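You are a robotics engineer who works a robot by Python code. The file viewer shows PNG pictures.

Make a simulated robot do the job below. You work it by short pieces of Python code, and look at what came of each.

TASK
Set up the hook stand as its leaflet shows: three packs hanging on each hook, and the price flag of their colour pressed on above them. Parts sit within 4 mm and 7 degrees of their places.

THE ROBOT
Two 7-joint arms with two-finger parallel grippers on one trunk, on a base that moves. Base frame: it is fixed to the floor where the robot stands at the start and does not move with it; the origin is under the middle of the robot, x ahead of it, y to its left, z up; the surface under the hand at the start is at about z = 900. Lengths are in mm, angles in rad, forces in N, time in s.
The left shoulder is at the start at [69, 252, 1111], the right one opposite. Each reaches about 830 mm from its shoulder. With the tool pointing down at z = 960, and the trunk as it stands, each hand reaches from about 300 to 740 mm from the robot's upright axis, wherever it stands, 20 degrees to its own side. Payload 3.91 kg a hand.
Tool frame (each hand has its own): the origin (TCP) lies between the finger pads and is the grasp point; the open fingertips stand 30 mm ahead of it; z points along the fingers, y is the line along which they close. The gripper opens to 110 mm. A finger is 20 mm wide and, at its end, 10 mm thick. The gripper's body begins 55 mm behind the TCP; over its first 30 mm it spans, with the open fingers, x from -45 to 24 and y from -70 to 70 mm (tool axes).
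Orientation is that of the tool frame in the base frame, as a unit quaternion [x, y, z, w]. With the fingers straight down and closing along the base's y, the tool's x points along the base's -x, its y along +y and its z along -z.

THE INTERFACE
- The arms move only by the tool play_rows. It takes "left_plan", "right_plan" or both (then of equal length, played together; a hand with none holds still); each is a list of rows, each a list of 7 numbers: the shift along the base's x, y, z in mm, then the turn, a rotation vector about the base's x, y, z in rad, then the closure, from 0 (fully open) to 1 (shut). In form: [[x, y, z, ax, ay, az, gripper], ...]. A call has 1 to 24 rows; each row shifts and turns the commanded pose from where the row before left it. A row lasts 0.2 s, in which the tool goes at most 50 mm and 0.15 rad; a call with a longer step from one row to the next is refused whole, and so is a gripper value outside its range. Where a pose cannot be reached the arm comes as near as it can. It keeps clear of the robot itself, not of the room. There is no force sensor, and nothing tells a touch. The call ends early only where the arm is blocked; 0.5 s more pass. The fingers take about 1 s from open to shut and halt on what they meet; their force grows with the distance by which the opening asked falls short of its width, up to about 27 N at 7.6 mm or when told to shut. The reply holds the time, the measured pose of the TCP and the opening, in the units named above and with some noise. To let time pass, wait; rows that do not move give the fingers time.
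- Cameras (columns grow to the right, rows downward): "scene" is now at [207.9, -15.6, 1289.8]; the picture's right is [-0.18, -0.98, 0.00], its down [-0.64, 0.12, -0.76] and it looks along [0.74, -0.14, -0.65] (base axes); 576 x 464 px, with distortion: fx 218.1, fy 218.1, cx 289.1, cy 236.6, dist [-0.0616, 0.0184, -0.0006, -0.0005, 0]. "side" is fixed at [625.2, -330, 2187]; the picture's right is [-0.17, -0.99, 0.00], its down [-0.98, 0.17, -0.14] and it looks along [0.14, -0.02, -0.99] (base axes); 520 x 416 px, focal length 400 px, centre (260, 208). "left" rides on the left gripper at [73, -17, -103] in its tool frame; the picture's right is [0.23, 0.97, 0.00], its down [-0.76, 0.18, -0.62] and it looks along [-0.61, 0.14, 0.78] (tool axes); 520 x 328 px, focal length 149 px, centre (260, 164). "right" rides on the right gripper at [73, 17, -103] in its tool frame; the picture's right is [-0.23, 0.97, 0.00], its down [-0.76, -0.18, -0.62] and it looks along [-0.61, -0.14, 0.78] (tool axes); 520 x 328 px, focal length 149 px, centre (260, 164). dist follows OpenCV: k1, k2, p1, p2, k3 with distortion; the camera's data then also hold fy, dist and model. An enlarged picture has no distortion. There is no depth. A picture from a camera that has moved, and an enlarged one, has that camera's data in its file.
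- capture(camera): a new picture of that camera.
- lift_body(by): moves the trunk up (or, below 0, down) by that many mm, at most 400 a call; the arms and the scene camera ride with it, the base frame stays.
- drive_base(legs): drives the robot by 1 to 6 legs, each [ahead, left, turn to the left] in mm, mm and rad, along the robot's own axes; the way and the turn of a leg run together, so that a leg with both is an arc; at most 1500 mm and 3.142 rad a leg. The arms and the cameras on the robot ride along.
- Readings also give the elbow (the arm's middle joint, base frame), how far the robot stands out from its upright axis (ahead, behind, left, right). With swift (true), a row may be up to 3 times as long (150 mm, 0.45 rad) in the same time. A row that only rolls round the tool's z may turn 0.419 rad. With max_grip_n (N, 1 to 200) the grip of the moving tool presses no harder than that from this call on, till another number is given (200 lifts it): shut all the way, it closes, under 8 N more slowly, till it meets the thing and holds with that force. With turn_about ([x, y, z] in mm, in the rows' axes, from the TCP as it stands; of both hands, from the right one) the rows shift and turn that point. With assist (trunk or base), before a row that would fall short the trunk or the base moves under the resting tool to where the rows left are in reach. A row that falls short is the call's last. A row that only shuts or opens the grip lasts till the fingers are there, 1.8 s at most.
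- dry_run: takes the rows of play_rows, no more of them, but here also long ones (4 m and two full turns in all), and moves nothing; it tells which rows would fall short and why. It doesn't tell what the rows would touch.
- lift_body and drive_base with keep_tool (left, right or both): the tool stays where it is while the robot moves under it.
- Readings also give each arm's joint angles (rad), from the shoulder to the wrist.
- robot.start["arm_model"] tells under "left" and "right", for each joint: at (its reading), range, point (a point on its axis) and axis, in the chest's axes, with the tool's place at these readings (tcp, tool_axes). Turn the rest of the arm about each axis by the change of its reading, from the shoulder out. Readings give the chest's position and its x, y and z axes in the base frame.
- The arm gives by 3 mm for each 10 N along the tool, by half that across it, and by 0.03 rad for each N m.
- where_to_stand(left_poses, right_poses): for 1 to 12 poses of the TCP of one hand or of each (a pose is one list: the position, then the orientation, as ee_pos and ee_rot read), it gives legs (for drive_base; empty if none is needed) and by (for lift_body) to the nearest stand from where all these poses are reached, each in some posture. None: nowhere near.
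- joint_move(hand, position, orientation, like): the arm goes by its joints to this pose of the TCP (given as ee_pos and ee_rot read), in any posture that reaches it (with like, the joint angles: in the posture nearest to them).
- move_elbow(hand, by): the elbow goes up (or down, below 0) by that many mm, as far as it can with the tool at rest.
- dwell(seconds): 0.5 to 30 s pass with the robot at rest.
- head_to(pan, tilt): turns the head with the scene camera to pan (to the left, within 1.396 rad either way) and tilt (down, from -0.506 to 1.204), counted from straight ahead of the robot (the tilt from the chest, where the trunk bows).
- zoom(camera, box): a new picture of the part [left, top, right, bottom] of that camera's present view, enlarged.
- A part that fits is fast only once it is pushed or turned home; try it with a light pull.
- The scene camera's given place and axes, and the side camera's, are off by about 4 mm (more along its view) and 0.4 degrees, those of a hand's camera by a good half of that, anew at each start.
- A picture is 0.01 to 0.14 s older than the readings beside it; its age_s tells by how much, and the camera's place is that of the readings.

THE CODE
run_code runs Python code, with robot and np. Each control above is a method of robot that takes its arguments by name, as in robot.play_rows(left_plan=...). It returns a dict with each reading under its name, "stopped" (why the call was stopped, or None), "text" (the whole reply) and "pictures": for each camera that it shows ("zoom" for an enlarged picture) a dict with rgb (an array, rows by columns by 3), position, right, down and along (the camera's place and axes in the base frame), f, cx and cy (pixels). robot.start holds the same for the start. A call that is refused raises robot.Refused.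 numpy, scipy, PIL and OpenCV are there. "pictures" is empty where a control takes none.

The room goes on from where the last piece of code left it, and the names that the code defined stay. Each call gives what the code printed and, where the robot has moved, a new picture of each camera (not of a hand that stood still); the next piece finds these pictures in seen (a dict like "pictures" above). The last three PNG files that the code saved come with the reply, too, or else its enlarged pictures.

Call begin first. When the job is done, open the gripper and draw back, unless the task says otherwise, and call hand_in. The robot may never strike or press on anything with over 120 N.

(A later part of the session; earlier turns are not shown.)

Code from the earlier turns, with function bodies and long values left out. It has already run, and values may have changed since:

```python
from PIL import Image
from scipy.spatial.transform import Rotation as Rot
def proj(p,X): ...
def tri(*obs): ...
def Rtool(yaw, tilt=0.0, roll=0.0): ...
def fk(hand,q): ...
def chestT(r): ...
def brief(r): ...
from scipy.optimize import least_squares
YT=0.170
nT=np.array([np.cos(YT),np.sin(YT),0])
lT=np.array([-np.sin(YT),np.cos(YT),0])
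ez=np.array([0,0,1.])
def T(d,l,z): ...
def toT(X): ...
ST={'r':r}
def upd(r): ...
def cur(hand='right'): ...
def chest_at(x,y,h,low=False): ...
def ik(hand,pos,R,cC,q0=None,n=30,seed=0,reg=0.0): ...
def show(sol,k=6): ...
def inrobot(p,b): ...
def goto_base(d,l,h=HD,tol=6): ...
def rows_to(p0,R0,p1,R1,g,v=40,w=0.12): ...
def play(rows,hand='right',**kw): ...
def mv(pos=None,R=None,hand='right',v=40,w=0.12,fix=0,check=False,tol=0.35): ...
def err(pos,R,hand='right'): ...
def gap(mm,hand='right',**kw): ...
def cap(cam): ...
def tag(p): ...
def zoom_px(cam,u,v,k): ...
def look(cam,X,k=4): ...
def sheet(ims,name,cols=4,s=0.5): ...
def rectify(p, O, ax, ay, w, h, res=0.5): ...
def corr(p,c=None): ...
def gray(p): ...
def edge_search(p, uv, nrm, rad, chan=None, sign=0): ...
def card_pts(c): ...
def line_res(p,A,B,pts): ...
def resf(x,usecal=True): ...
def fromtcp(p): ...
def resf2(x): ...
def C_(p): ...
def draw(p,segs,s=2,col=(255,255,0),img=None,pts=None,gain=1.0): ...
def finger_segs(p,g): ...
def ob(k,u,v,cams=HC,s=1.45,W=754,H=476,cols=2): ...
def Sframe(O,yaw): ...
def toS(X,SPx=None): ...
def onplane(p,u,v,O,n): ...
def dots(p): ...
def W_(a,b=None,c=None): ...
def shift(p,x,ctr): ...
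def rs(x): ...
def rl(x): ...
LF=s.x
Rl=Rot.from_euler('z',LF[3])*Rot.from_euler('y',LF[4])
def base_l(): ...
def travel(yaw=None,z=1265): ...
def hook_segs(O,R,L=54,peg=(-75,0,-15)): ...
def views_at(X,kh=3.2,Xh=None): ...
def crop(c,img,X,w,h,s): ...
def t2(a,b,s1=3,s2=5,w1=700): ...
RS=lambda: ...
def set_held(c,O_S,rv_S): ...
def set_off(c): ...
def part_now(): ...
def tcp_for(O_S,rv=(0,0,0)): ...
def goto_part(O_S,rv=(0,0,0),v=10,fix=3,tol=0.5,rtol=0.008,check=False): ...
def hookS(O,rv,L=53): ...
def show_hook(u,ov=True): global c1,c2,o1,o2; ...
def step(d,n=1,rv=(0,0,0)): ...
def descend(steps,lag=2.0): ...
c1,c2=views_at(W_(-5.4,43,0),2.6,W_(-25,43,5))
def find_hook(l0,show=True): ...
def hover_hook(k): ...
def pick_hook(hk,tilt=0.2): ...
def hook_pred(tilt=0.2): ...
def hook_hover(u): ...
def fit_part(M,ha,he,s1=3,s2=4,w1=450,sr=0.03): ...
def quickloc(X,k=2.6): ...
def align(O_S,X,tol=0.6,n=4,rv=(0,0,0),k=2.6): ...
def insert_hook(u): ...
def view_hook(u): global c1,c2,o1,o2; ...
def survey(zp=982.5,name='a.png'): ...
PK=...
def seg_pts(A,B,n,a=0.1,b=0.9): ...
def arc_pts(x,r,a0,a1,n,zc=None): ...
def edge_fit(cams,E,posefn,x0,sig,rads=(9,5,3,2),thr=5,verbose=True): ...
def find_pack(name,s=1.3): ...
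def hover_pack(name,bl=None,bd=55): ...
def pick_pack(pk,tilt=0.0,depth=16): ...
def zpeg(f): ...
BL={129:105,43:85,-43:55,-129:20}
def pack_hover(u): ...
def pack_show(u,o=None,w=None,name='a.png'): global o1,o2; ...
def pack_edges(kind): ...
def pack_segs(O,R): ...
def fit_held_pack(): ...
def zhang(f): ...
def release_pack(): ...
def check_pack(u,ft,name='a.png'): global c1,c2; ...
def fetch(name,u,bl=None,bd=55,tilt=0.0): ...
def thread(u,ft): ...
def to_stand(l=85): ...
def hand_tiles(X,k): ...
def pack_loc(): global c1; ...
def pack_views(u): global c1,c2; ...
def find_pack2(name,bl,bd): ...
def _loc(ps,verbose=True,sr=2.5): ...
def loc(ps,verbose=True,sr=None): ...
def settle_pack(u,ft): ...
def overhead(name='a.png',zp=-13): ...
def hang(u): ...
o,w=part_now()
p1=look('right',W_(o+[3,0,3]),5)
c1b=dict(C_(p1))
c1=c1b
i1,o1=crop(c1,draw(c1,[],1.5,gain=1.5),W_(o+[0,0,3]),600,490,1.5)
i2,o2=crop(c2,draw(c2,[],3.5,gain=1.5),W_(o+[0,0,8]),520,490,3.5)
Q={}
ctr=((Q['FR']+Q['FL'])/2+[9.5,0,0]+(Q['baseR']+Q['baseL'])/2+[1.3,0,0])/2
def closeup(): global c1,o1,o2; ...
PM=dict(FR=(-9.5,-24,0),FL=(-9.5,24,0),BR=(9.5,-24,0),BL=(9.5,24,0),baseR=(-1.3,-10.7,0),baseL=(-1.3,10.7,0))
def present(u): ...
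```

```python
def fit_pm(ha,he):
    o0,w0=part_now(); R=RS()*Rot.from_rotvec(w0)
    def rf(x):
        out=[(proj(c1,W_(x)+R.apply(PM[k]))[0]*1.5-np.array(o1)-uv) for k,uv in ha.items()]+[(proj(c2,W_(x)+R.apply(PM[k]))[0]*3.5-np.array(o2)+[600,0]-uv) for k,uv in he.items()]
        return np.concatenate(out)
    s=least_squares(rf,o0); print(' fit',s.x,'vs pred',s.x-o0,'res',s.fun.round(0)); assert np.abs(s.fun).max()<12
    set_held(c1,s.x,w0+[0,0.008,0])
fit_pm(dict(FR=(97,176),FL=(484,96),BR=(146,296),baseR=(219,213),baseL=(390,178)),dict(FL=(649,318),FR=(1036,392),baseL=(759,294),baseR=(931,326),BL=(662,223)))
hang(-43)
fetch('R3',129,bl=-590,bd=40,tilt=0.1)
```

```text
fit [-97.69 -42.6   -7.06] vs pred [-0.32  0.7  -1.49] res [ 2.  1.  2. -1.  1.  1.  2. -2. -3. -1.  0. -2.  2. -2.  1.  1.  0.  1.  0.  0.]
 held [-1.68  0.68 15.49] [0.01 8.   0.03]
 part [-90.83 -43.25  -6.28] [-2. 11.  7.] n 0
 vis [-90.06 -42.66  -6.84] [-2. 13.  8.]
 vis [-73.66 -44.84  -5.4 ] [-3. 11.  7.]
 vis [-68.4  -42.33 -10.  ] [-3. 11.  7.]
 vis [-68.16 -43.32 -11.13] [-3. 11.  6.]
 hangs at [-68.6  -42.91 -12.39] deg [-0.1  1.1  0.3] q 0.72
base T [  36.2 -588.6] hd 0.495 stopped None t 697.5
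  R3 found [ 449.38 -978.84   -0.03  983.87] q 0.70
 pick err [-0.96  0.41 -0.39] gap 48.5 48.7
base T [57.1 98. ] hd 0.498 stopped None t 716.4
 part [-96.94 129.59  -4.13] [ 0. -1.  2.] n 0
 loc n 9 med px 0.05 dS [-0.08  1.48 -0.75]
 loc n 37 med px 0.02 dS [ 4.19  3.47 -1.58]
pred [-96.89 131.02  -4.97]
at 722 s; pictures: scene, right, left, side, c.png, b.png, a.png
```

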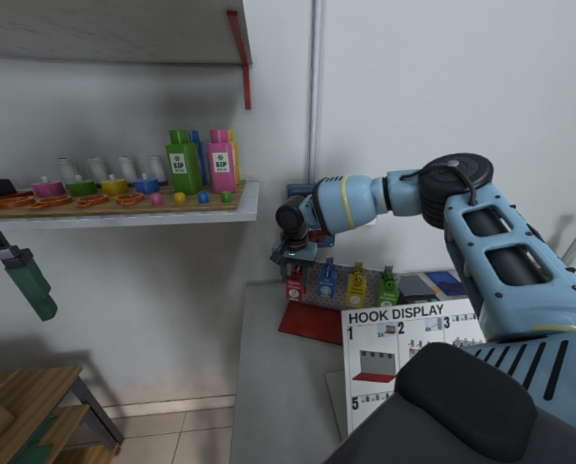

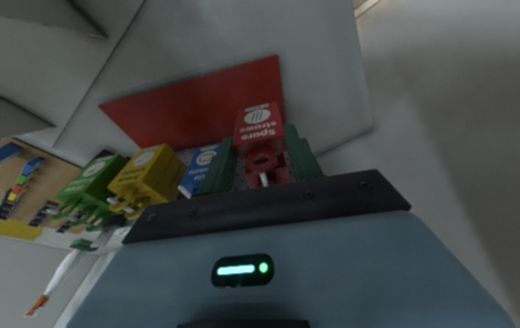

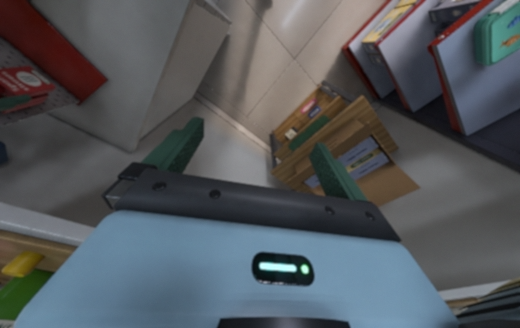

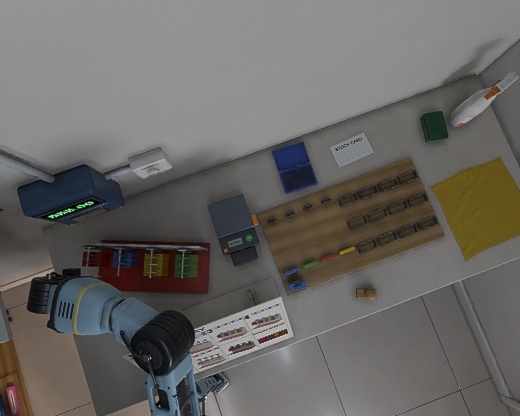

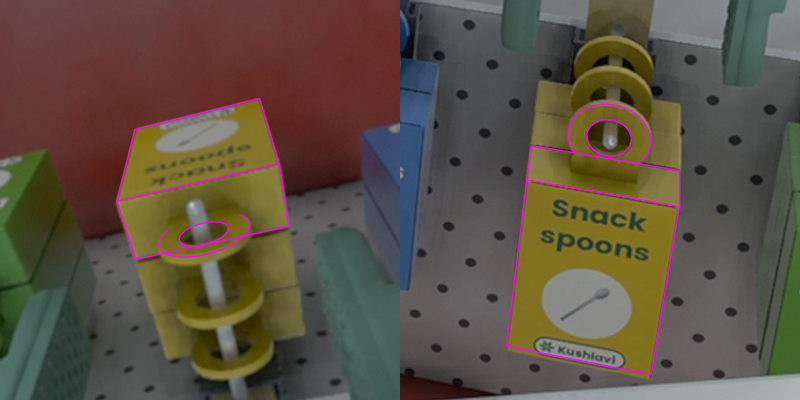

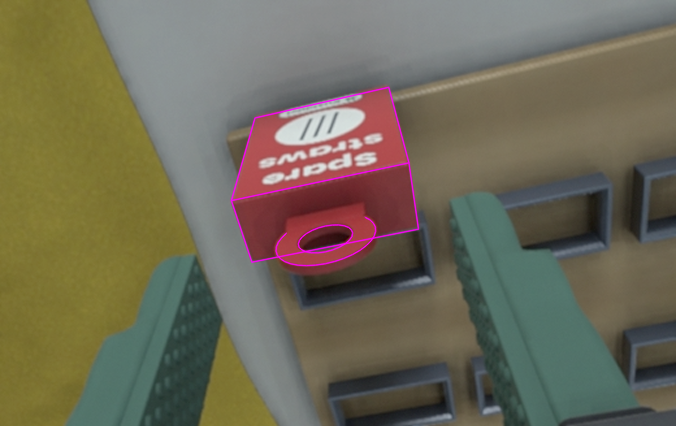

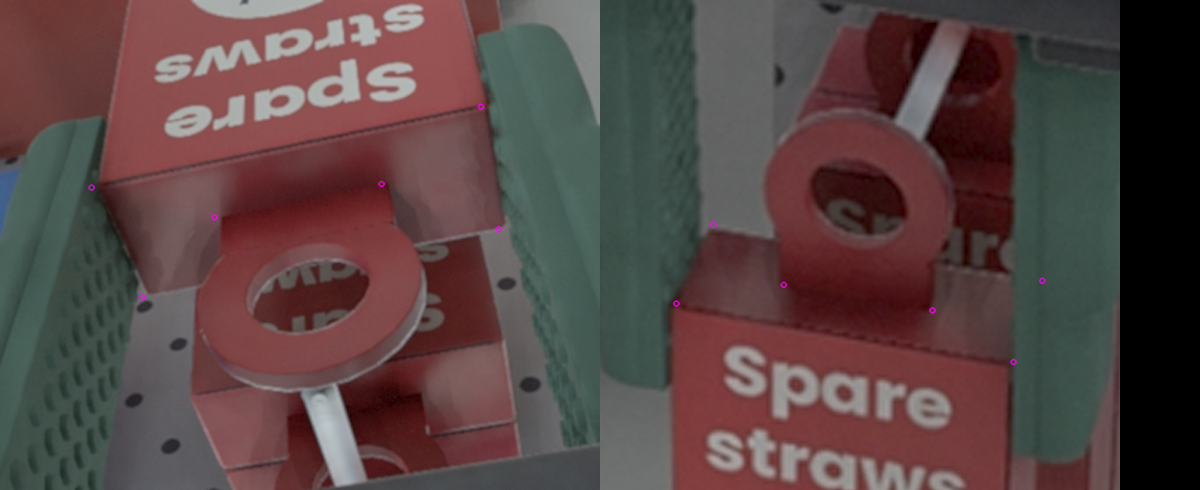

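```python
fit_pm(dict(FR=(100,184),FL=(484,105),BR=(148,296),baseR=(223,218),baseL=(388,183)),dict(FL=(673,307),FR=(1009,366),baseL=(780,287),BL=(708,231)))
hang(129)
travel(); goto_base(30,-440); gap(58)
corn=lambda s,t: LF[:3]+Rl.apply([0,s*LF[5]/2,-t*LF[6]])
print('leaflet right edge',toT(corn(-1,0)),toT(corn(-1,1)))
d,l,yw,zz=PK['B2']; cs=[]
for P_,R in ((T(540,-620,1120),Rtool(YT+0.9)),(T(520,-600,1100),Rtool(YT+0.4))):
    mv([P_[0],P_[1],1200],R,check=True); mv(P_,R,check=True); upd(robot.dwell(seconds=0.5)); cs.append(C_(look('right',T(d,l,zz-5),3)))
pf=lambda x:(T(x[0],x[1],x[3]),Rot.from_euler('z',YT+x[2]/100)); best=None
for dd,dl in[(0,0),(3,0),(-3,0),(0,3),(0,-3)]:
    x,q=edge_fit(cs,pack_edges('free'),pf,np.array([d+dd,l+dl,yw*100,984.3]),np.array([5,5,6,1]),verbose=False)
    if best is None or q>best[1]: best=(x,q)
x,q=best; print(x,q); xB=x
sheet([draw(c,pack_segs(*pf(x))+[(corn(-1,0),corn(-1,1))],1.2,gain=1.3,col=(255,0,255)) for c in cs],'b.png',2,1); brief(ST['r'])
```

```text
fit [-96.1 131.7  -6.2] vs pred [ 0.79  0.68 -1.23] res [ 0.  1.  2.  0.  1. -1. -1. -3. -1. -1.  0. -0.  1. -1.  1.  1.  2. -3.]
 held [-3.45  0.68 15.54] [ -0.01 108.     0.01]
 part [-90.48 129.07  -8.44] [-0. 15.  2.] n 0
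 vis [-90.78 128.56  -6.3 ] [-0. 17.  2.]
 vis [-71.8  128.85  -5.9 ] [-0. 15.  2.]
 loc rejected 4 0.03 0.5
 vis [-68.45 129.52 -10.29] [-1. 15.  2.]
 loc rejected 4 0.02 0.8
 vis [-68.95 127.99 -11.49] [-1. 15.  2.]
 loc rejected 4 0.06 0.9
 vis [-68.17 129.17 -12.09] [-1. 15.  2.]
 hangs at [-67.59 128.83 -12.96] deg [-0.2  1.4  1.5] q 0.58
base T [  31.7 -440.4] hd 0.499 stopped None t 738.5
leaflet right edge [ 466.01 -455.66 1162.15] [ 312.46 -455.78  903.27]
[ 462.46 -514.26   -9.29  987.53] 0.5056179775280899
t 746.0 stop None base [105.8, -428.8, 0.669] chest [91.4, -436.2, 1260.1] trunk [-508.0, 6.0]
 R [615.7, -501.1, 1101.4] [-0.28, 0.96, 0.0, 0.0] gap 58.3 q [-0.595, 1.92, 0.705, 2.094, 1.766, -1.393, 0.836] elb [537.7, -797.4, 1341.9]
 L [336.5, -63.0, 1302.0] [-0.328, 0.945, 0.0, 0.0] gap 110.0 q [2.011, 0.518, -1.253, 1.648, -1.248, 2.0, -1.899] elb [93.1, 65.3, 1357.3]
at 746 s; pictures: scene, right, left, side, c.png, b.png
```

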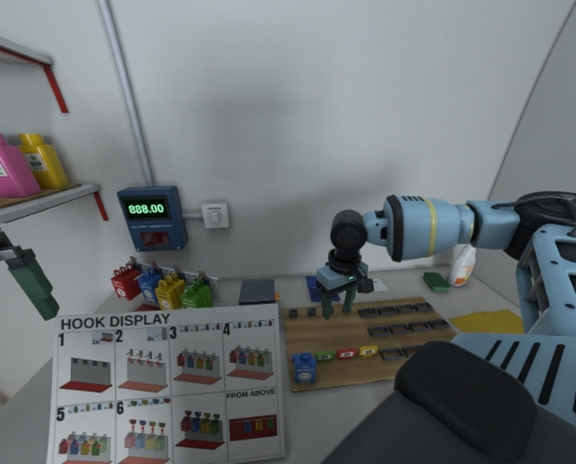

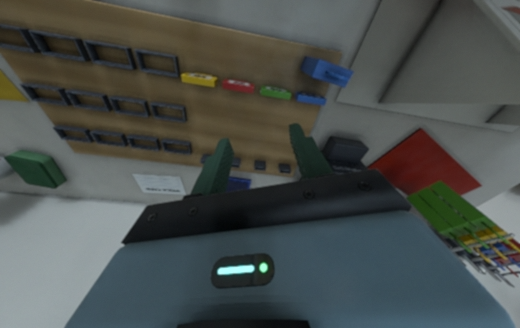

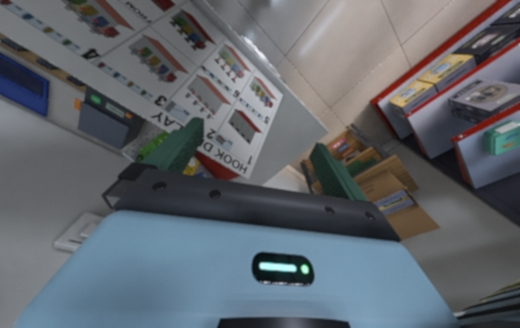

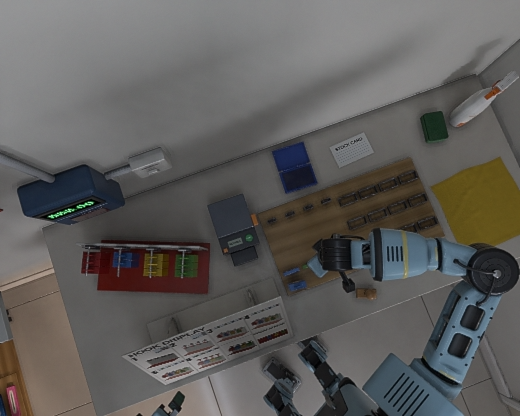

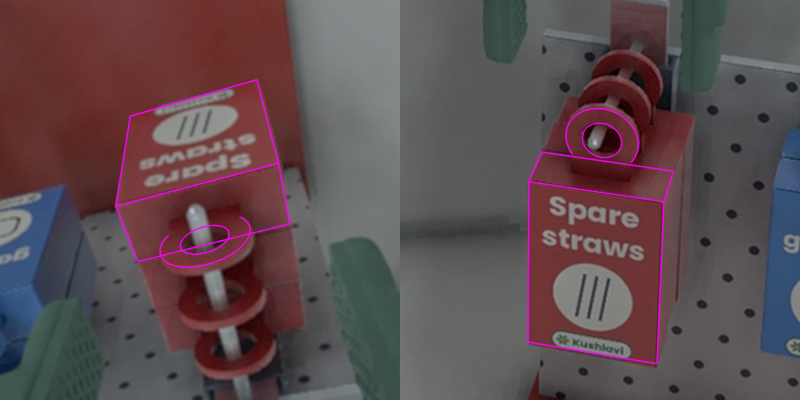

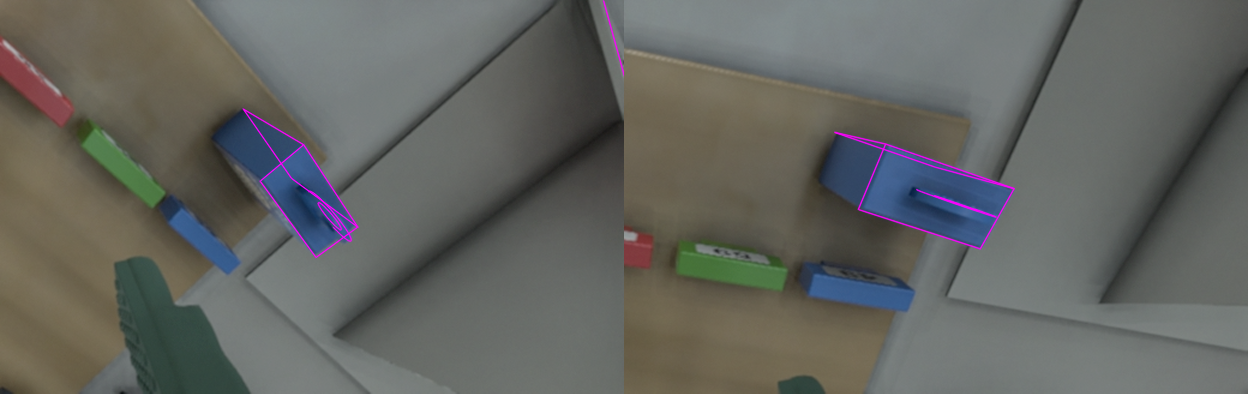

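```python
ywB=-0.08; Rp=Rot.from_euler('z',YT+ywB); Rg=Rtool(YT+ywB+np.pi/2,0.35)
O=T(461.3,-514.6,984.5); Pg=O+Rp.apply([0,-7,-9])-Rg.apply([0,0,19])
gap(34)
Pa=Pg-Rg.apply([0,0,60])
mv(T(500,-600,1130),Rg,check=True); mv(Pa,Rg,v=25,fix=1,check=True); upd(robot.dwell(seconds=0.5))
c=C_(look('right',O,3)); x,q=edge_fit([c],pack_edges('free'),pf,np.array([461.3,-514.6,-8,984.5]),np.array([5,5,6,0.3]))
Image.fromarray(draw(c,pack_segs(*pf(x)),1.5,gain=1.3,col=(255,0,255))).save('a.png'); brief(ST['r'])
```

```text
edges ok 0.66 med 0.26 px [ 460.84 -513.17   -9.81  984.55]
t 752.3 stop None base [105.8, -428.8, 0.669] chest [94.5, -433.5, 1257.0] trunk [-508.0, 6.0]
 R [546.1, -462.1, 1052.5] [0.728, -0.663, -0.126, -0.118] gap 33.6 q [-0.611, 1.775, 0.602, 2.358, 1.581, -1.0, -0.087] elb [523.8, -823.2, 1297.9]
 L [336.5, -63.0, 1302.0] [-0.328, 0.945, 0.0, 0.0] gap 110.0 q [2.025, 0.518, -1.246, 1.651, -1.241, 2.005, -1.89] elb [90.9, 64.1, 1354.4]
at 752 s; pictures: scene, right, side, a.png
```

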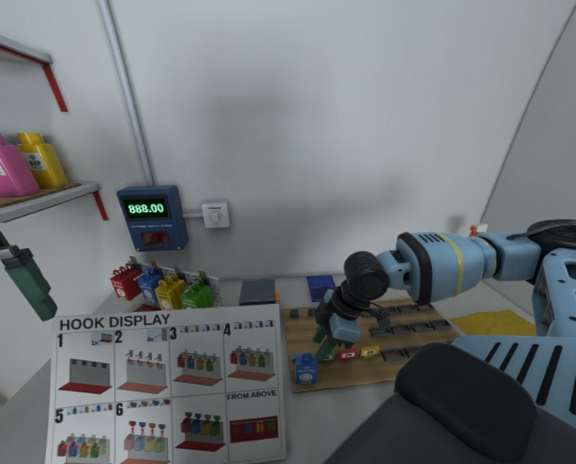

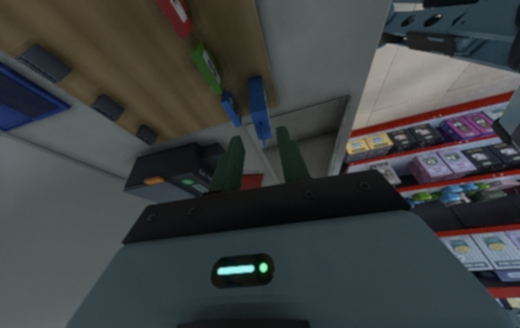

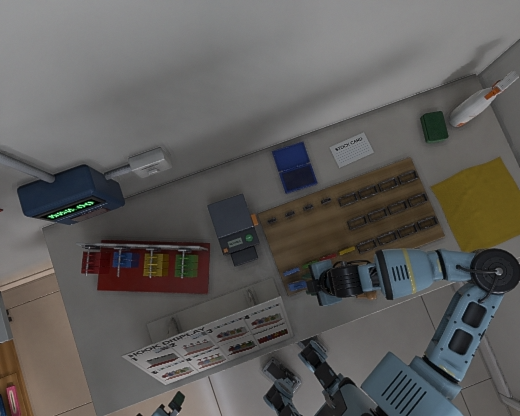

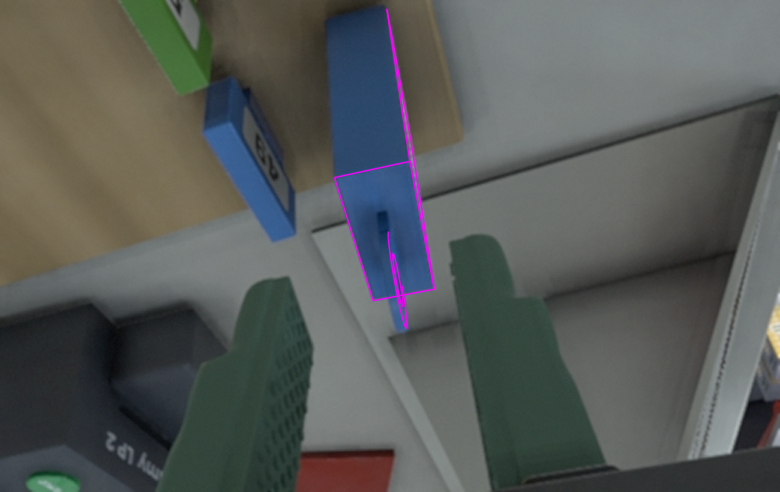

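```python
ywB=-0.096; Rp=Rot.from_euler('z',YT+ywB); Rg=Rtool(YT+ywB+np.pi/2,0.35)
O=T(460.9,-513.5,984.5); Pg=O+Rp.apply([0,-7,-9])-Rg.apply([0,0,19])
mv(Pg-Rg.apply([0,0,30]),Rg,v=15,fix=1,check=True); mv(Pg,Rg,v=8,fix=1); print(err(Pg,Rg))
gap(23); print(gap(0,max_grip_n=15)); Pp,Rr=cur()
mv(Pp+[0,0,10],v=5); mv(Pp+[0,0,62]-15*lT,v=15,check=True); print(ST['r']['right_finger_gap'])
dR=Rot.from_euler('z',0.012-ywB); O2=T(595,-630,984.5); P2=O2+dR.apply(Pp-O); R2=dR*Rg
mv(P2+[0,0,62],R2,v=25,check=True); mv(P2+[0,0,6],R2,v=15,fix=1); 
mv(P2+[0,0,-0.7],R2,v=3); print(err(P2,R2))
gap(24); gap(36); mv(cur()[0]-R2.apply([0,0,20]),v=6); mv(cur()[0]-R2.apply([0,0,50]),v=20); P,R=cur(); mv([P[0],P[1],1130])
PK['B2']=(595,-630,0.012,984.5)
gap(58); R=Rtool(YT+0.012); P=T(595,-630,984.5+62)-R.apply([-6,0,0]); mv([P[0],P[1],1130],R,check=True); mv(P,R,check=True); upd(robot.dwell(seconds=0.5))
pk,q=find_pack('B2')
```

```text
(array([-0.73, -2.2 ,  0.15]), array([-9.,  1., -2.]))
19.0
19.0
(array([ 0.6 ,  1.78, -0.4 ]), array([ 3., -5.,  3.]))
  B2 found [ 596.24 -626.54    1.86  983.85] q 0.75
at 774 s; pictures: scene, right, side, a.png
```

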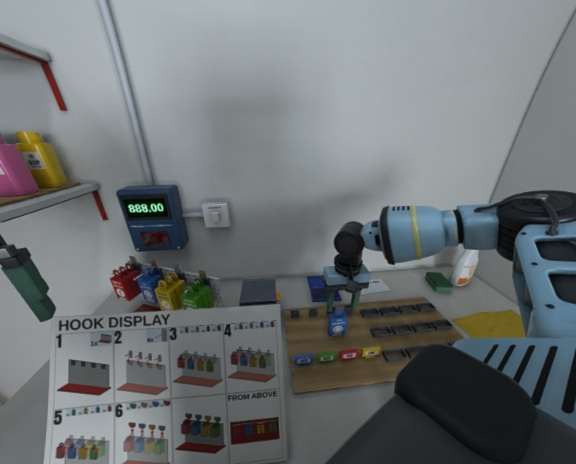

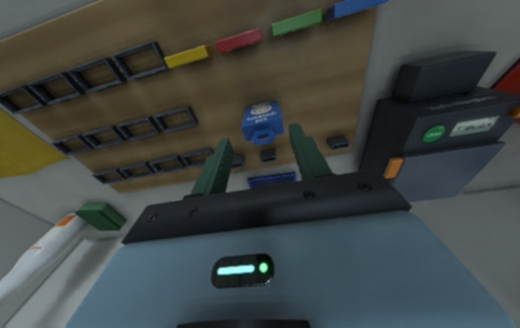

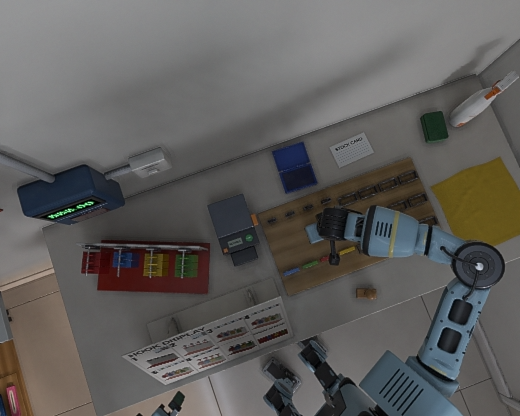

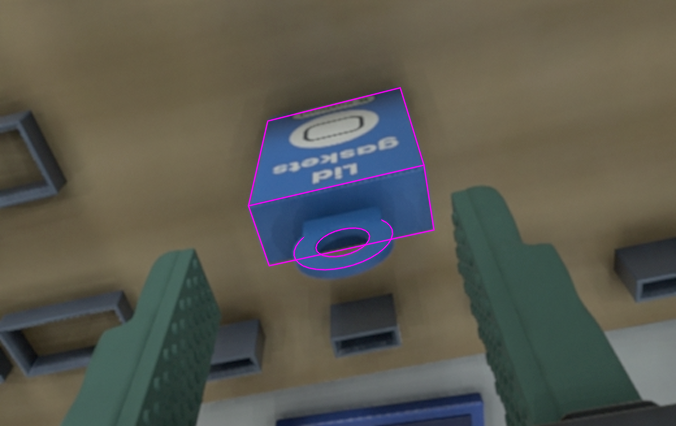

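```python
pick_pack(pk); present(43)
```

```text
pick err [ 0.22 -0.29 -0.3 ] gap 48.8 48.4
base T [57.2 91.2] hd 0.497 stopped None t 787.9
 part [-96.83  42.82  -3.84] [-2.  2. -2.] n 0
 loc n 5 med px 0.03 dS [0.18 0.13 0.18]
 loc n 30 med px 0.02 dS [ 3.55  3.34 -1.33]
pred [-96.79  42.86  -3.45]
at 793 s; pictures: scene, right, left, side, a.png
```

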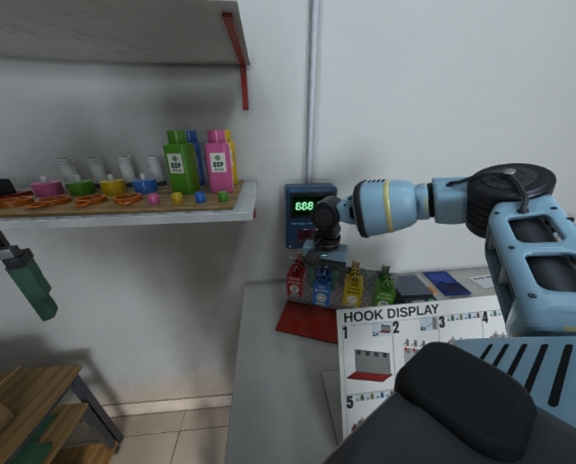

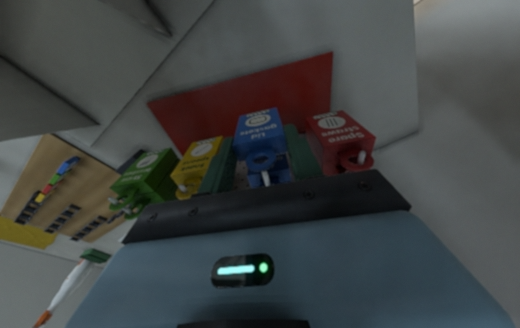

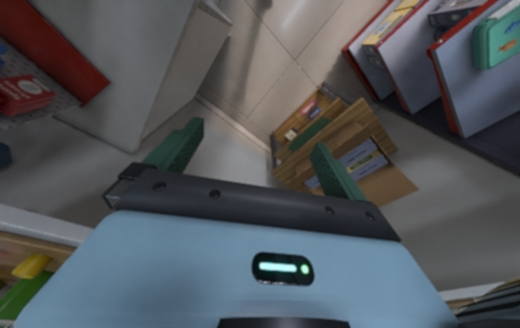

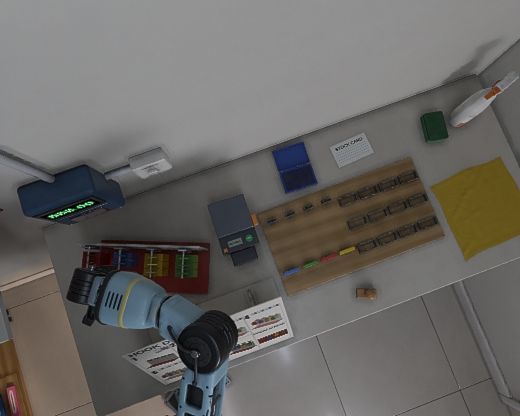

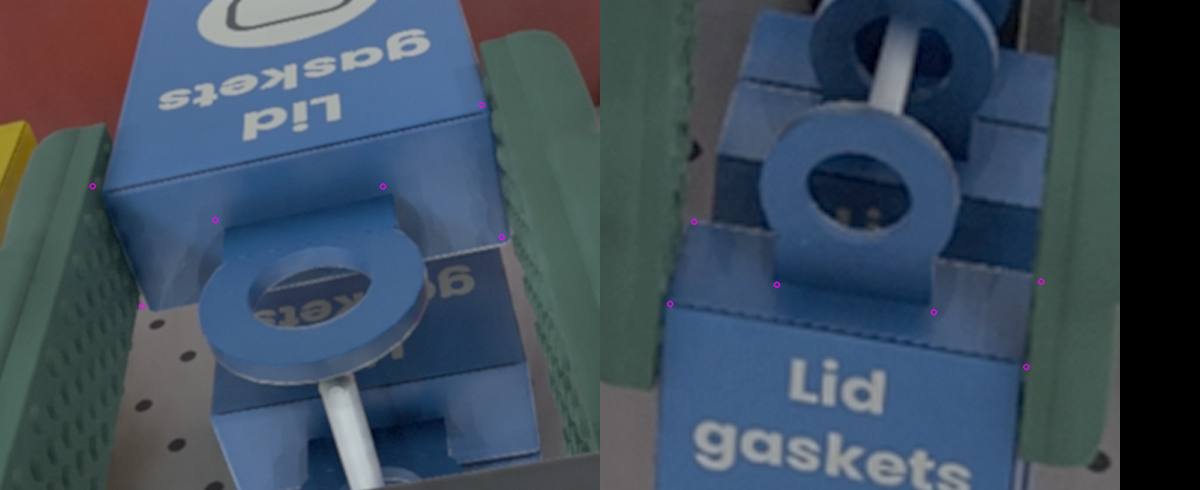

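```python
fit_pm(dict(FR=(103,192),FL=(486,112),BR=(150,311),baseR=(226,228),baseL=(394,194)),dict(FL=(666,303),FR=(1019,362),baseL=(774,281),baseR=(929,304),BL=(689,221)))
hang(43); travel(); goto_base(40,-450); overhead('b.png')
FV=[]
for P_,R in ((T(500,-690,1030),Rtool(YT,0.5)),(T(510,-690,1020),Rtool(YT,0)),(T(515,-690,1010),Rtool(YT+1.4,0.1))):
    mv([P_[0],P_[1],1090],R,check=True); mv(P_,R,check=True); upd(robot.dwell(seconds=0.5)); FV.append(C_(look('right',T(508,-692,935),5)))
mv(T(540,-690,1100),Rtool(YT))
sheet([draw(c,[],1.0,gain=1.3) for c in FV],'a.png',3,1)
```

```text
fit [-95.24  43.64  -4.12] vs pred [ 1.56  0.78 -0.67] res [ 1.  1.  4.  1.  2. -0. -1. -2. -3. -1.  0. -3.  2.  1. -1. -0.  0.  4.  1. -3.]
 held [-3.56  0.78 14.67] [0.01 8.   0.  ]
 part [-90.66  42.63  -5.75] [-2. 15. -2.] n 0
 vis [-90.7   42.82  -5.29] [-1. 15. -2.]
 loc rejected 4 0.03 0.4
 vis [-72.28  44.56  -6.44] [-1. 15. -2.]
 vis [-67.82  41.89 -11.74] [-1. 16. -2.]
 loc rejected 4 0.05 0.1
 vis [-68.25  42.84 -10.74] [-1. 15. -2.]
 hangs at [-68.9   43.12 -12.05] deg [-0.7  1.5 -0. ] q 0.58
base T [  38.6 -451.2] hd 0.503 stopped None t 809.9
panel offset 0.15
panel offset 0.75
Traceback (most recent call last):
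  File "code84", line 6, in <module>
    mv([P_[0],P_[1],1090],R,check=True); mv(P_,R,check=True); upd(robot.dwell(seconds=0.5)); FV.append(C_(look('right',T(508,-692,935),5)))
    ~~^^^^^^^^^^^^^^^^^^^^^^^^^^^^^^^^^
  File "code18", line 20, in mv
    if 'would fall short' in t: raise RuntimeError(t)
                                ^^^^^^^^^^^^^^^^^^^^^
RuntimeError: right hand would fall short: row 5 (row 5: joint 4 at its end (1 is at the shoulder); short by 14.0 mm and 0.035 rad; the last pose is in reach with the trunk moved by -200.0 mm; with assist the robot looks for a place from which the rows are in reach)
at 810 s; pictures: scene, right, left, side, c.png, b.png
```

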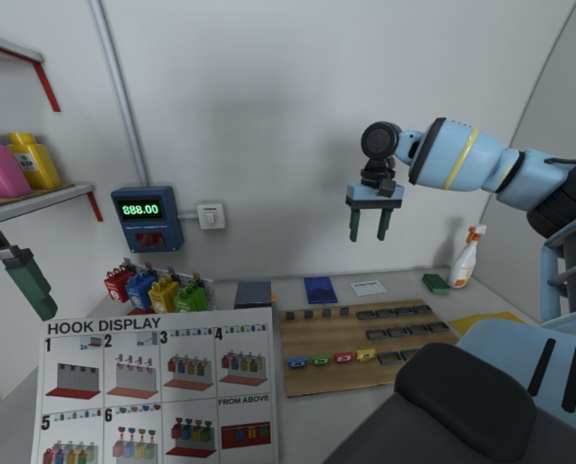

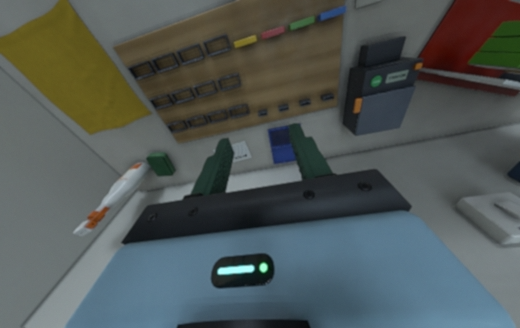

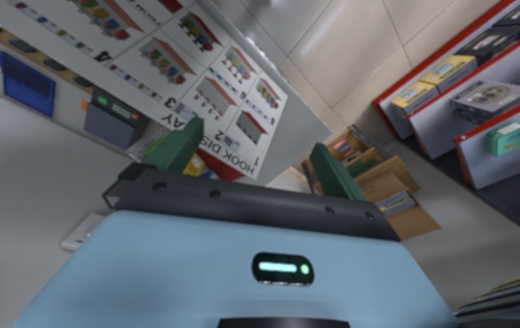

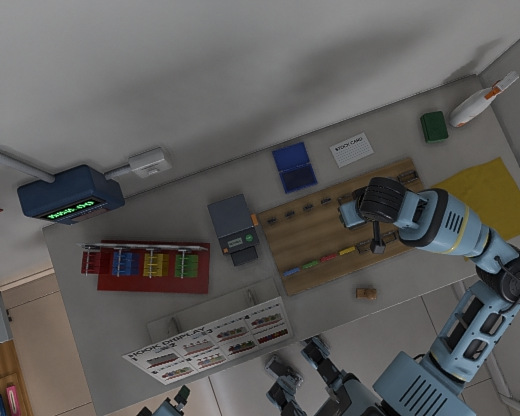

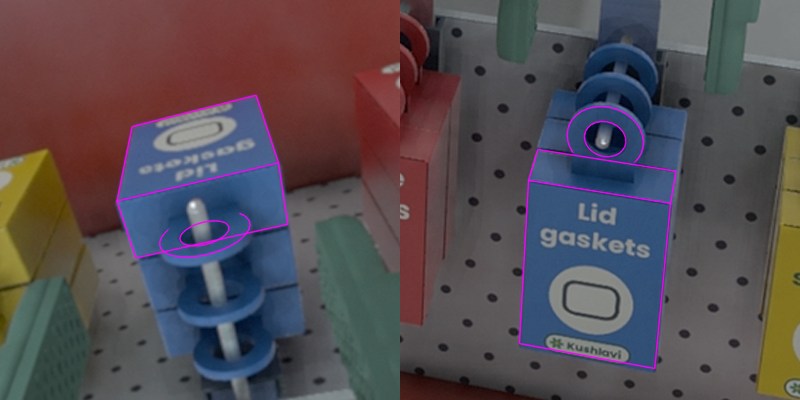

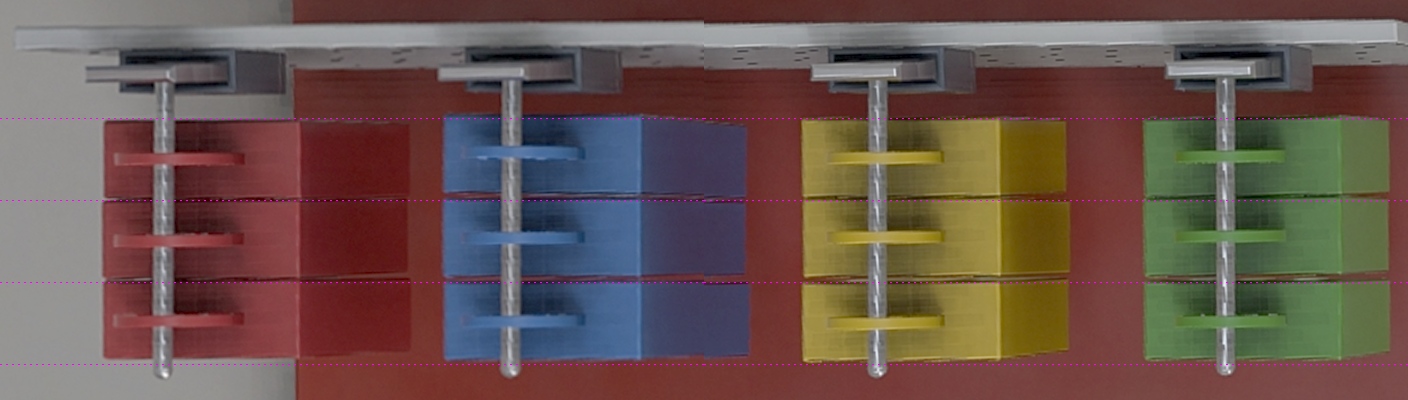

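```python
goto_base(-30,-430)
FV=[]
for P_,R in ((T(505,-690,1010),Rtool(YT,0.5)),(T(510,-690,1010),Rtool(YT,0)),(T(510,-690,1005),Rtool(YT+1.4,0.1))):
    mv([P_[0],P_[1],1070],R,check=True); mv(P_,R,check=True); upd(robot.dwell(seconds=0.5)); FV.append(C_(look('right',T(508,-692,933),6)))
mv(T(540,-690,1100),Rtool(YT))
sheet([draw(c,[],1.0,gain=1.3) for c in FV],'a.png',3,1)
```

```text
base T [ -28.7 -427.1] hd 0.5 stopped None t 811.6
at 824 s; pictures: scene, right, left, side, a.png
```

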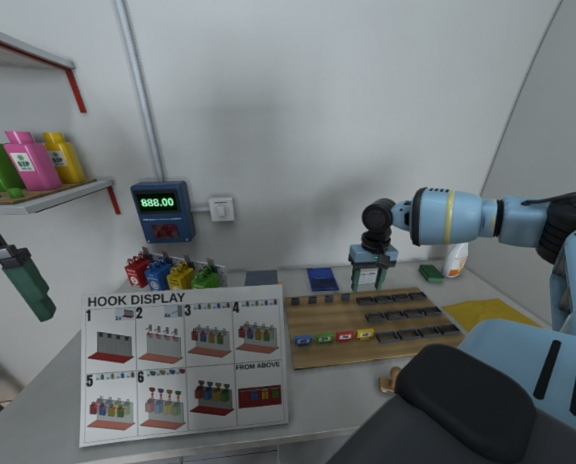

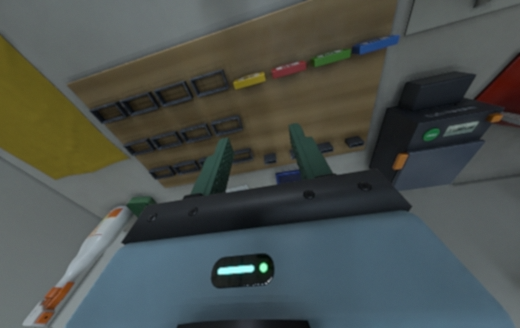

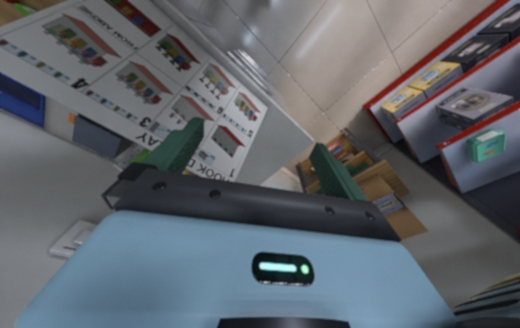

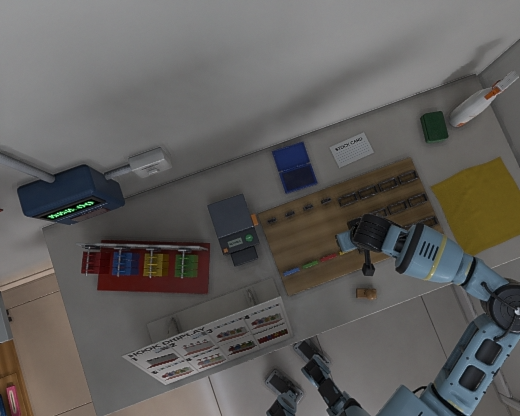

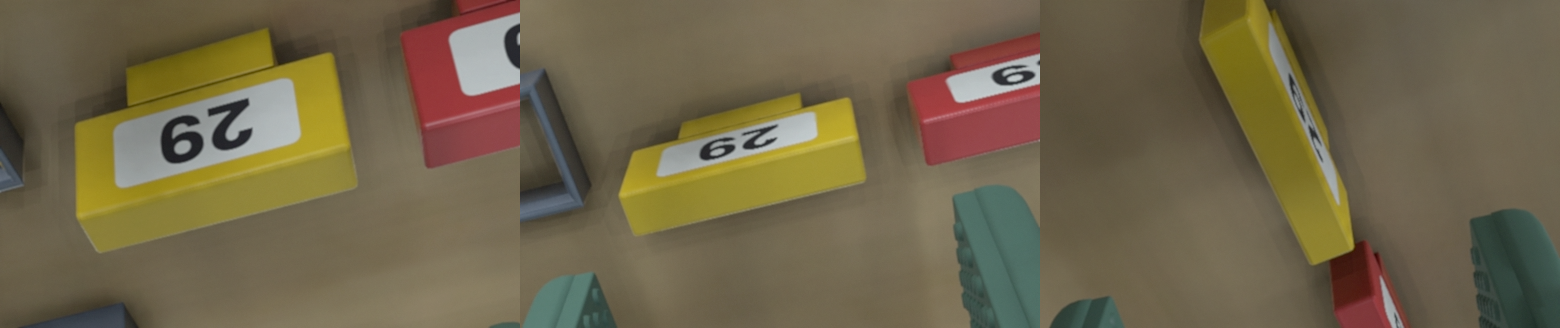

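```python
def ob3(k,u,v): return (FV[k],u-520*k,v)
for n,o in dict(tFR=[(0,78,218),(1,620,196),(2,1259,22)],tFL=[(0,351,148),(1,859,138),(2,1353,248)],tBR=[(0,99,252),(1,634,235),(2,1201,38)],tBL=[(0,357,187),(1,865,182),(2,1312,264)],
  bFR=[(0,76,122),(1,633,152)],bFL=[(0,334,53),(1,850,97)],sR=[(0,127,68),(1,683,122),(2,1277,10)],sL=[(0,268,29),(1,801,94),(2,1329,143)]).items():
    X,e=tri(*[ob3(*a) for a in o]); print(n,toT(X),e)
# single-view proportions on the front face
O=T(503.5,-691.5,935); im=rectify(FV[0],O,-lT,-ez,64,50,0.1); im=np.clip(im*1.3,0,255).astype(np.uint8)
for t_ in range(0,640,10): im[:6 if (t_-320)%50 else 18,t_]=(255,0,255)
for t_ in range(0,500,10): im[t_,:6 if t_%50 else 18]=(255,0,255)
Image.fromarray(im).save('a.png')
```

```text
tFR [ 501.85 -720.93  946.81] [0.7, 1.44, 1.24]
tFL [ 502.75 -672.92  944.36] [1.18, 0.98, 1.5]
tBR [ 511.96 -721.66  944.75] [0.82, 0.9, 1.1]
tBL [ 511.58 -673.13  944.5 ] [1.12, 1.16, 1.28]
bFR [ 505.02 -722.52  918.72] [0.61, 0.61]
bFL [ 503.61 -672.67  920.5 ] [0.91, 0.91]
sR [ 502.38 -711.11  911.58] [0.77, 1.0, 1.0]
sL [ 501.86 -683.1   913.61] [0.93, 1.24, 0.55]
at 824 s; pictures: a.png
```

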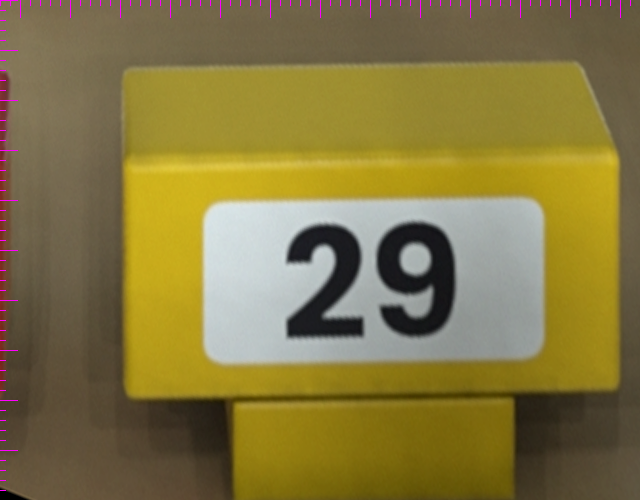

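```python
FD=dict(w=24.8,h=5.1,H=34,s=10,sw=14.2)
def box_segs(O,R,h,w,z0,z1):
    f=lambda *a: O+R.apply(a); q=[(-h,-w),(-h,w),(h,w),(h,-w)]
    return [(f(*q[i],zz),f(*q[(i+1)%4],zz)) for zz in(z0,z1) for i in range(4)]+[(f(*q[i],z0),f(*q[i],z1)) for i in range(4)]
def flag_segs(O,R): return box_segs(O,R,FD['h'],FD['w'],FD['s'],FD['H'])+box_segs(O,R,FD['h'],FD['sw'],0,FD['s'])
def flag_edges_side():
    w,h,H,s_=FD['w'],FD['h']-0.15,FD['H']-0.15,FD['s']
    E=[seg_pts((h,-w,H),(h,w,H),14),seg_pts((-h,-w,H),(-h,w,H),10),seg_pts((-h,w,H),(h,w,H),6,.2,.8),seg_pts((-h,-w,H),(h,-w,H),6,.2,.8),seg_pts((-h,-w,s_),(h,-w,s_),6,.2,.8),seg_pts((h,-w,s_),(h,-w,H),8),seg_pts((-h,-w,s_),(-h,-w,H),6)]
    return np.vstack([e[0] for e in E]),np.vstack([e[1] for e in E])
FL=dict(Y=(507.3,-696.8),R=(506.5,-635.8),G=(505.7,-574.8),B=(505,-513.8))
FT=0.3
def flag_grasp(x):
    Rp=Rot.from_euler('z',YT+x[2]/100); O=T(x[0],x[1],x[3]); Rg=Rtool(YT+x[2]/100+np.pi/2,FT)
    return O+Rp.apply([0,0,FD['H']-10.5])-Rg.apply([0,0.5,19]),Rg,O,Rp
def hover_flag(n):
    d,l=FL[n]; x0=np.array([d,l,1.3,912.3]); Pg,Rg,O,Rp=flag_grasp(x0); gap(26)
    Pa=Pg-Rg.apply([0,0,42]); mv(T(540,min(l-40,-600),1100),Rg,check=True); mv(Pa,Rg,v=25,check=True); upd(robot.dwell(seconds=0.5))
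    c=C_(look('right',O+[0,0,24],5)); best=None
    for dd,dl in[(0,0),(2,0),(-2,0),(0,2.5),(0,-2.5)]:
        x,q=edge_fit([c],flag_edges_side(),pf,x0+[dd,dl,0,0],np.array([4,4,3,0.2]),verbose=False,rads=(8,5,3,2))
        if best is None or q>best[1]: best=(x,q)
    x,q=best; print(' flag',n,x,'q %.2f'%q)
    Image.fromarray(draw(c,flag_segs(*pf(x)),1.2,gain=1.3,col=(255,0,255))).save('b.png'); return x,q
xf,q=hover_flag('Y')
```

```text
flag Y [ 508.43 -698.33    1.05  910.44] q 0.73
at 831 s; pictures: scene, right, side, b.png
```

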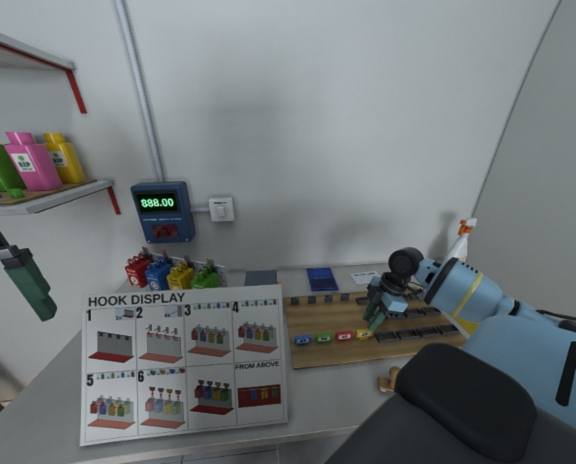

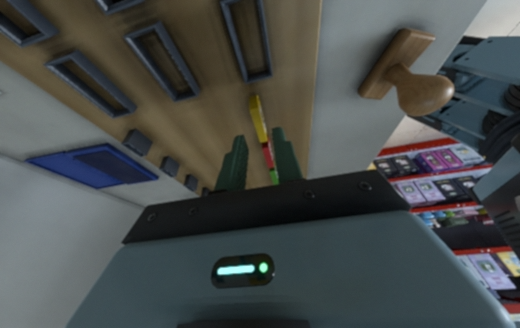

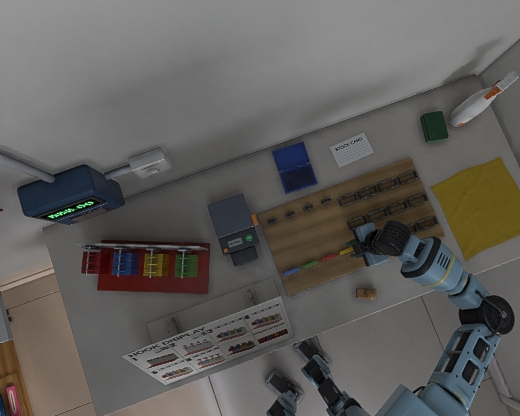

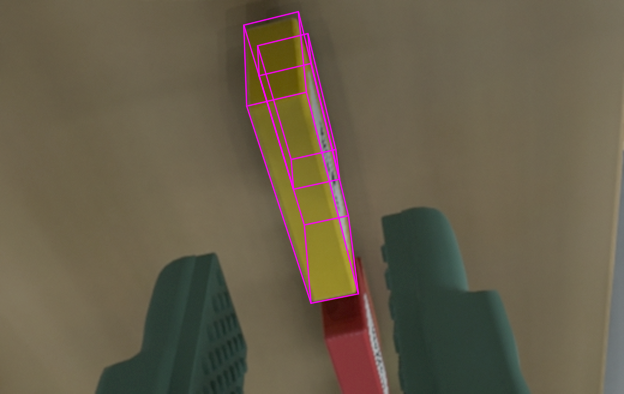

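```python
def pick_flag(x):
    Pg,Rg,O,Rp=flag_grasp(x)
    mv(Pg-Rg.apply([0,0,26]),Rg,v=15,fix=2,tol=0.9,check=True); mv(Pg,Rg,v=7)
    e=err(Pg,Rg)[0]
    if abs(e@nT)>1.2: mv(Pg,Rg)
    e=err(Pg,Rg); gap(14); g=gap(0,max_grip_n=200); P,R=cur()
    ST['held']=(Rg.inv().apply(O-Pg),Rg.inv()*Rp); ST['off']=(RS().apply([-0.3,0.9,0]),Rot.identity())
    mv(P+[0,0,10],v=5); mv(P+[0,0,60],v=20); print(' pick err',e,'gap',g,ST['r']['right_finger_gap']); assert 7<ST['r']['right_finger_gap']<12
    mv(T(560,min(toT(P)[1],-640),1130),check=True); mv(T(610,base_l()-235,1270),Rg,check=True)
PTOP=np.array([-6.9,0,27.5]); LEAN=(0,-0.045,0)
def flag_hover(u,dz=10):
    to_stand(BL[u]); O=PTOP+[-0.05*dz,u,dz]
    P,R=tcp_for(O+[0,0,65],LEAN); mv(P,R,check=True); goto_part(O,LEAN,v=20,fix=0,check=True)
def plate_segs(u): 
    R=RS()*Rot.from_rotvec([0,-0.052,0]); return box_segs(W_(PTOP+[0,u,0]),R,1.9,11,-27,0)
def stand_segs(u): return [(W_(f,u-60,0),W_(f,u+60,0)) for f in(0,6)]
def flag_views(u):
    global c1,c2
    upd(robot.dwell(seconds=0.5)); o,w=part_now(); P,R=cur()
    c=C_(look('right',W_(o+[0,-5,5]),5)); c1=shift(c,np.r_[ST['off'][0],ST['off'][1].as_rotvec()*1000],P)
    c2=loc([look('scene',W_(o+[0,0,-15]),6)])[0]
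def flag_show(u,ov=True,name='a.png'):
    global o1,o2
    o,w=part_now(); Rp=RS()*Rot.from_rotvec(w); f=lambda *a: W_(o)+Rp.apply(a)
    S=flag_segs(W_(o),Rp) if ov else []
    i1=draw(c1,S,2,gain=1.4,col=(255,0,255)); i2=draw(c2,[],5,gain=1.4,pts=[f(*v) for v in FM.values()] if ov else None,col=(255,0,255))
    if ov: draw(c1,plate_segs(u)[4:8]+stand_segs(u),2,img=i1,col=(0,255,255)); draw(c2,[],5,img=i2,col=(0,255,255),pts=[W_(PTOP+[-1.9,u+s*11,-1]) for s in(-1,1)])
    i1,o1=crop(c1,i1,W_(o+[0,-5,5]),560,650,2); i2,o2=crop(c2,i2,W_(o+[0,0,8]),640,650,5)
    sheet([i1,i2],name,2,1)
FM=dict(sL=(-5.1,14.2,0),sR=(-5.1,-14.2,0),bL=(-5.1,24.8,10),bR=(-5.1,-24.8,10),tL=(-5.1,24.8,34),tR=(-5.1,-24.8,34))
pick_flag(xf); flag_hover(-43); flag_views(-43); flag_show(-43); print(part_now()); brief(ST['r'])
```

```text
pick err (array([-0.75, -0.42,  1.21]), array([-0., -4., -5.])) gap 9.0 9.0
base T [54.1 57. ] hd 0.498 stopped None t 843.6
 part [ -8.55 -42.21  37.02] [ -1. -47.  -2.] n 0
 loc n 38 med px 0.02 dS [ 3.16  2.99 -1.92]
(array([ -8.59, -42.11,  36.92]), array([-0.  , -0.04, -0.  ]))
t 847.5 stop None base [43.7, 64.9, 0.668] chest [35.8, 54.7, 1258.0] trunk [-508.0, 6.0]
 R [709.7, -50.2, 1171.9] [-0.626, 0.765, 0.077, 0.129] gap 9.0 q [1.51, 1.325, -1.019, 1.58, 1.613, -1.635, -0.45] elb [487.6, -312.5, 1247.3]
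 L [278.4, 425.8, 1303.2] [-0.329, 0.944, 0.0, 0.001] gap 110.0 q [2.016, 0.518, -1.246, 1.649, -1.246, 2.004, -1.894] elb [31.5, 549.8, 1351.9]
at 847 s; pictures: scene, right, left, side, a.png
```

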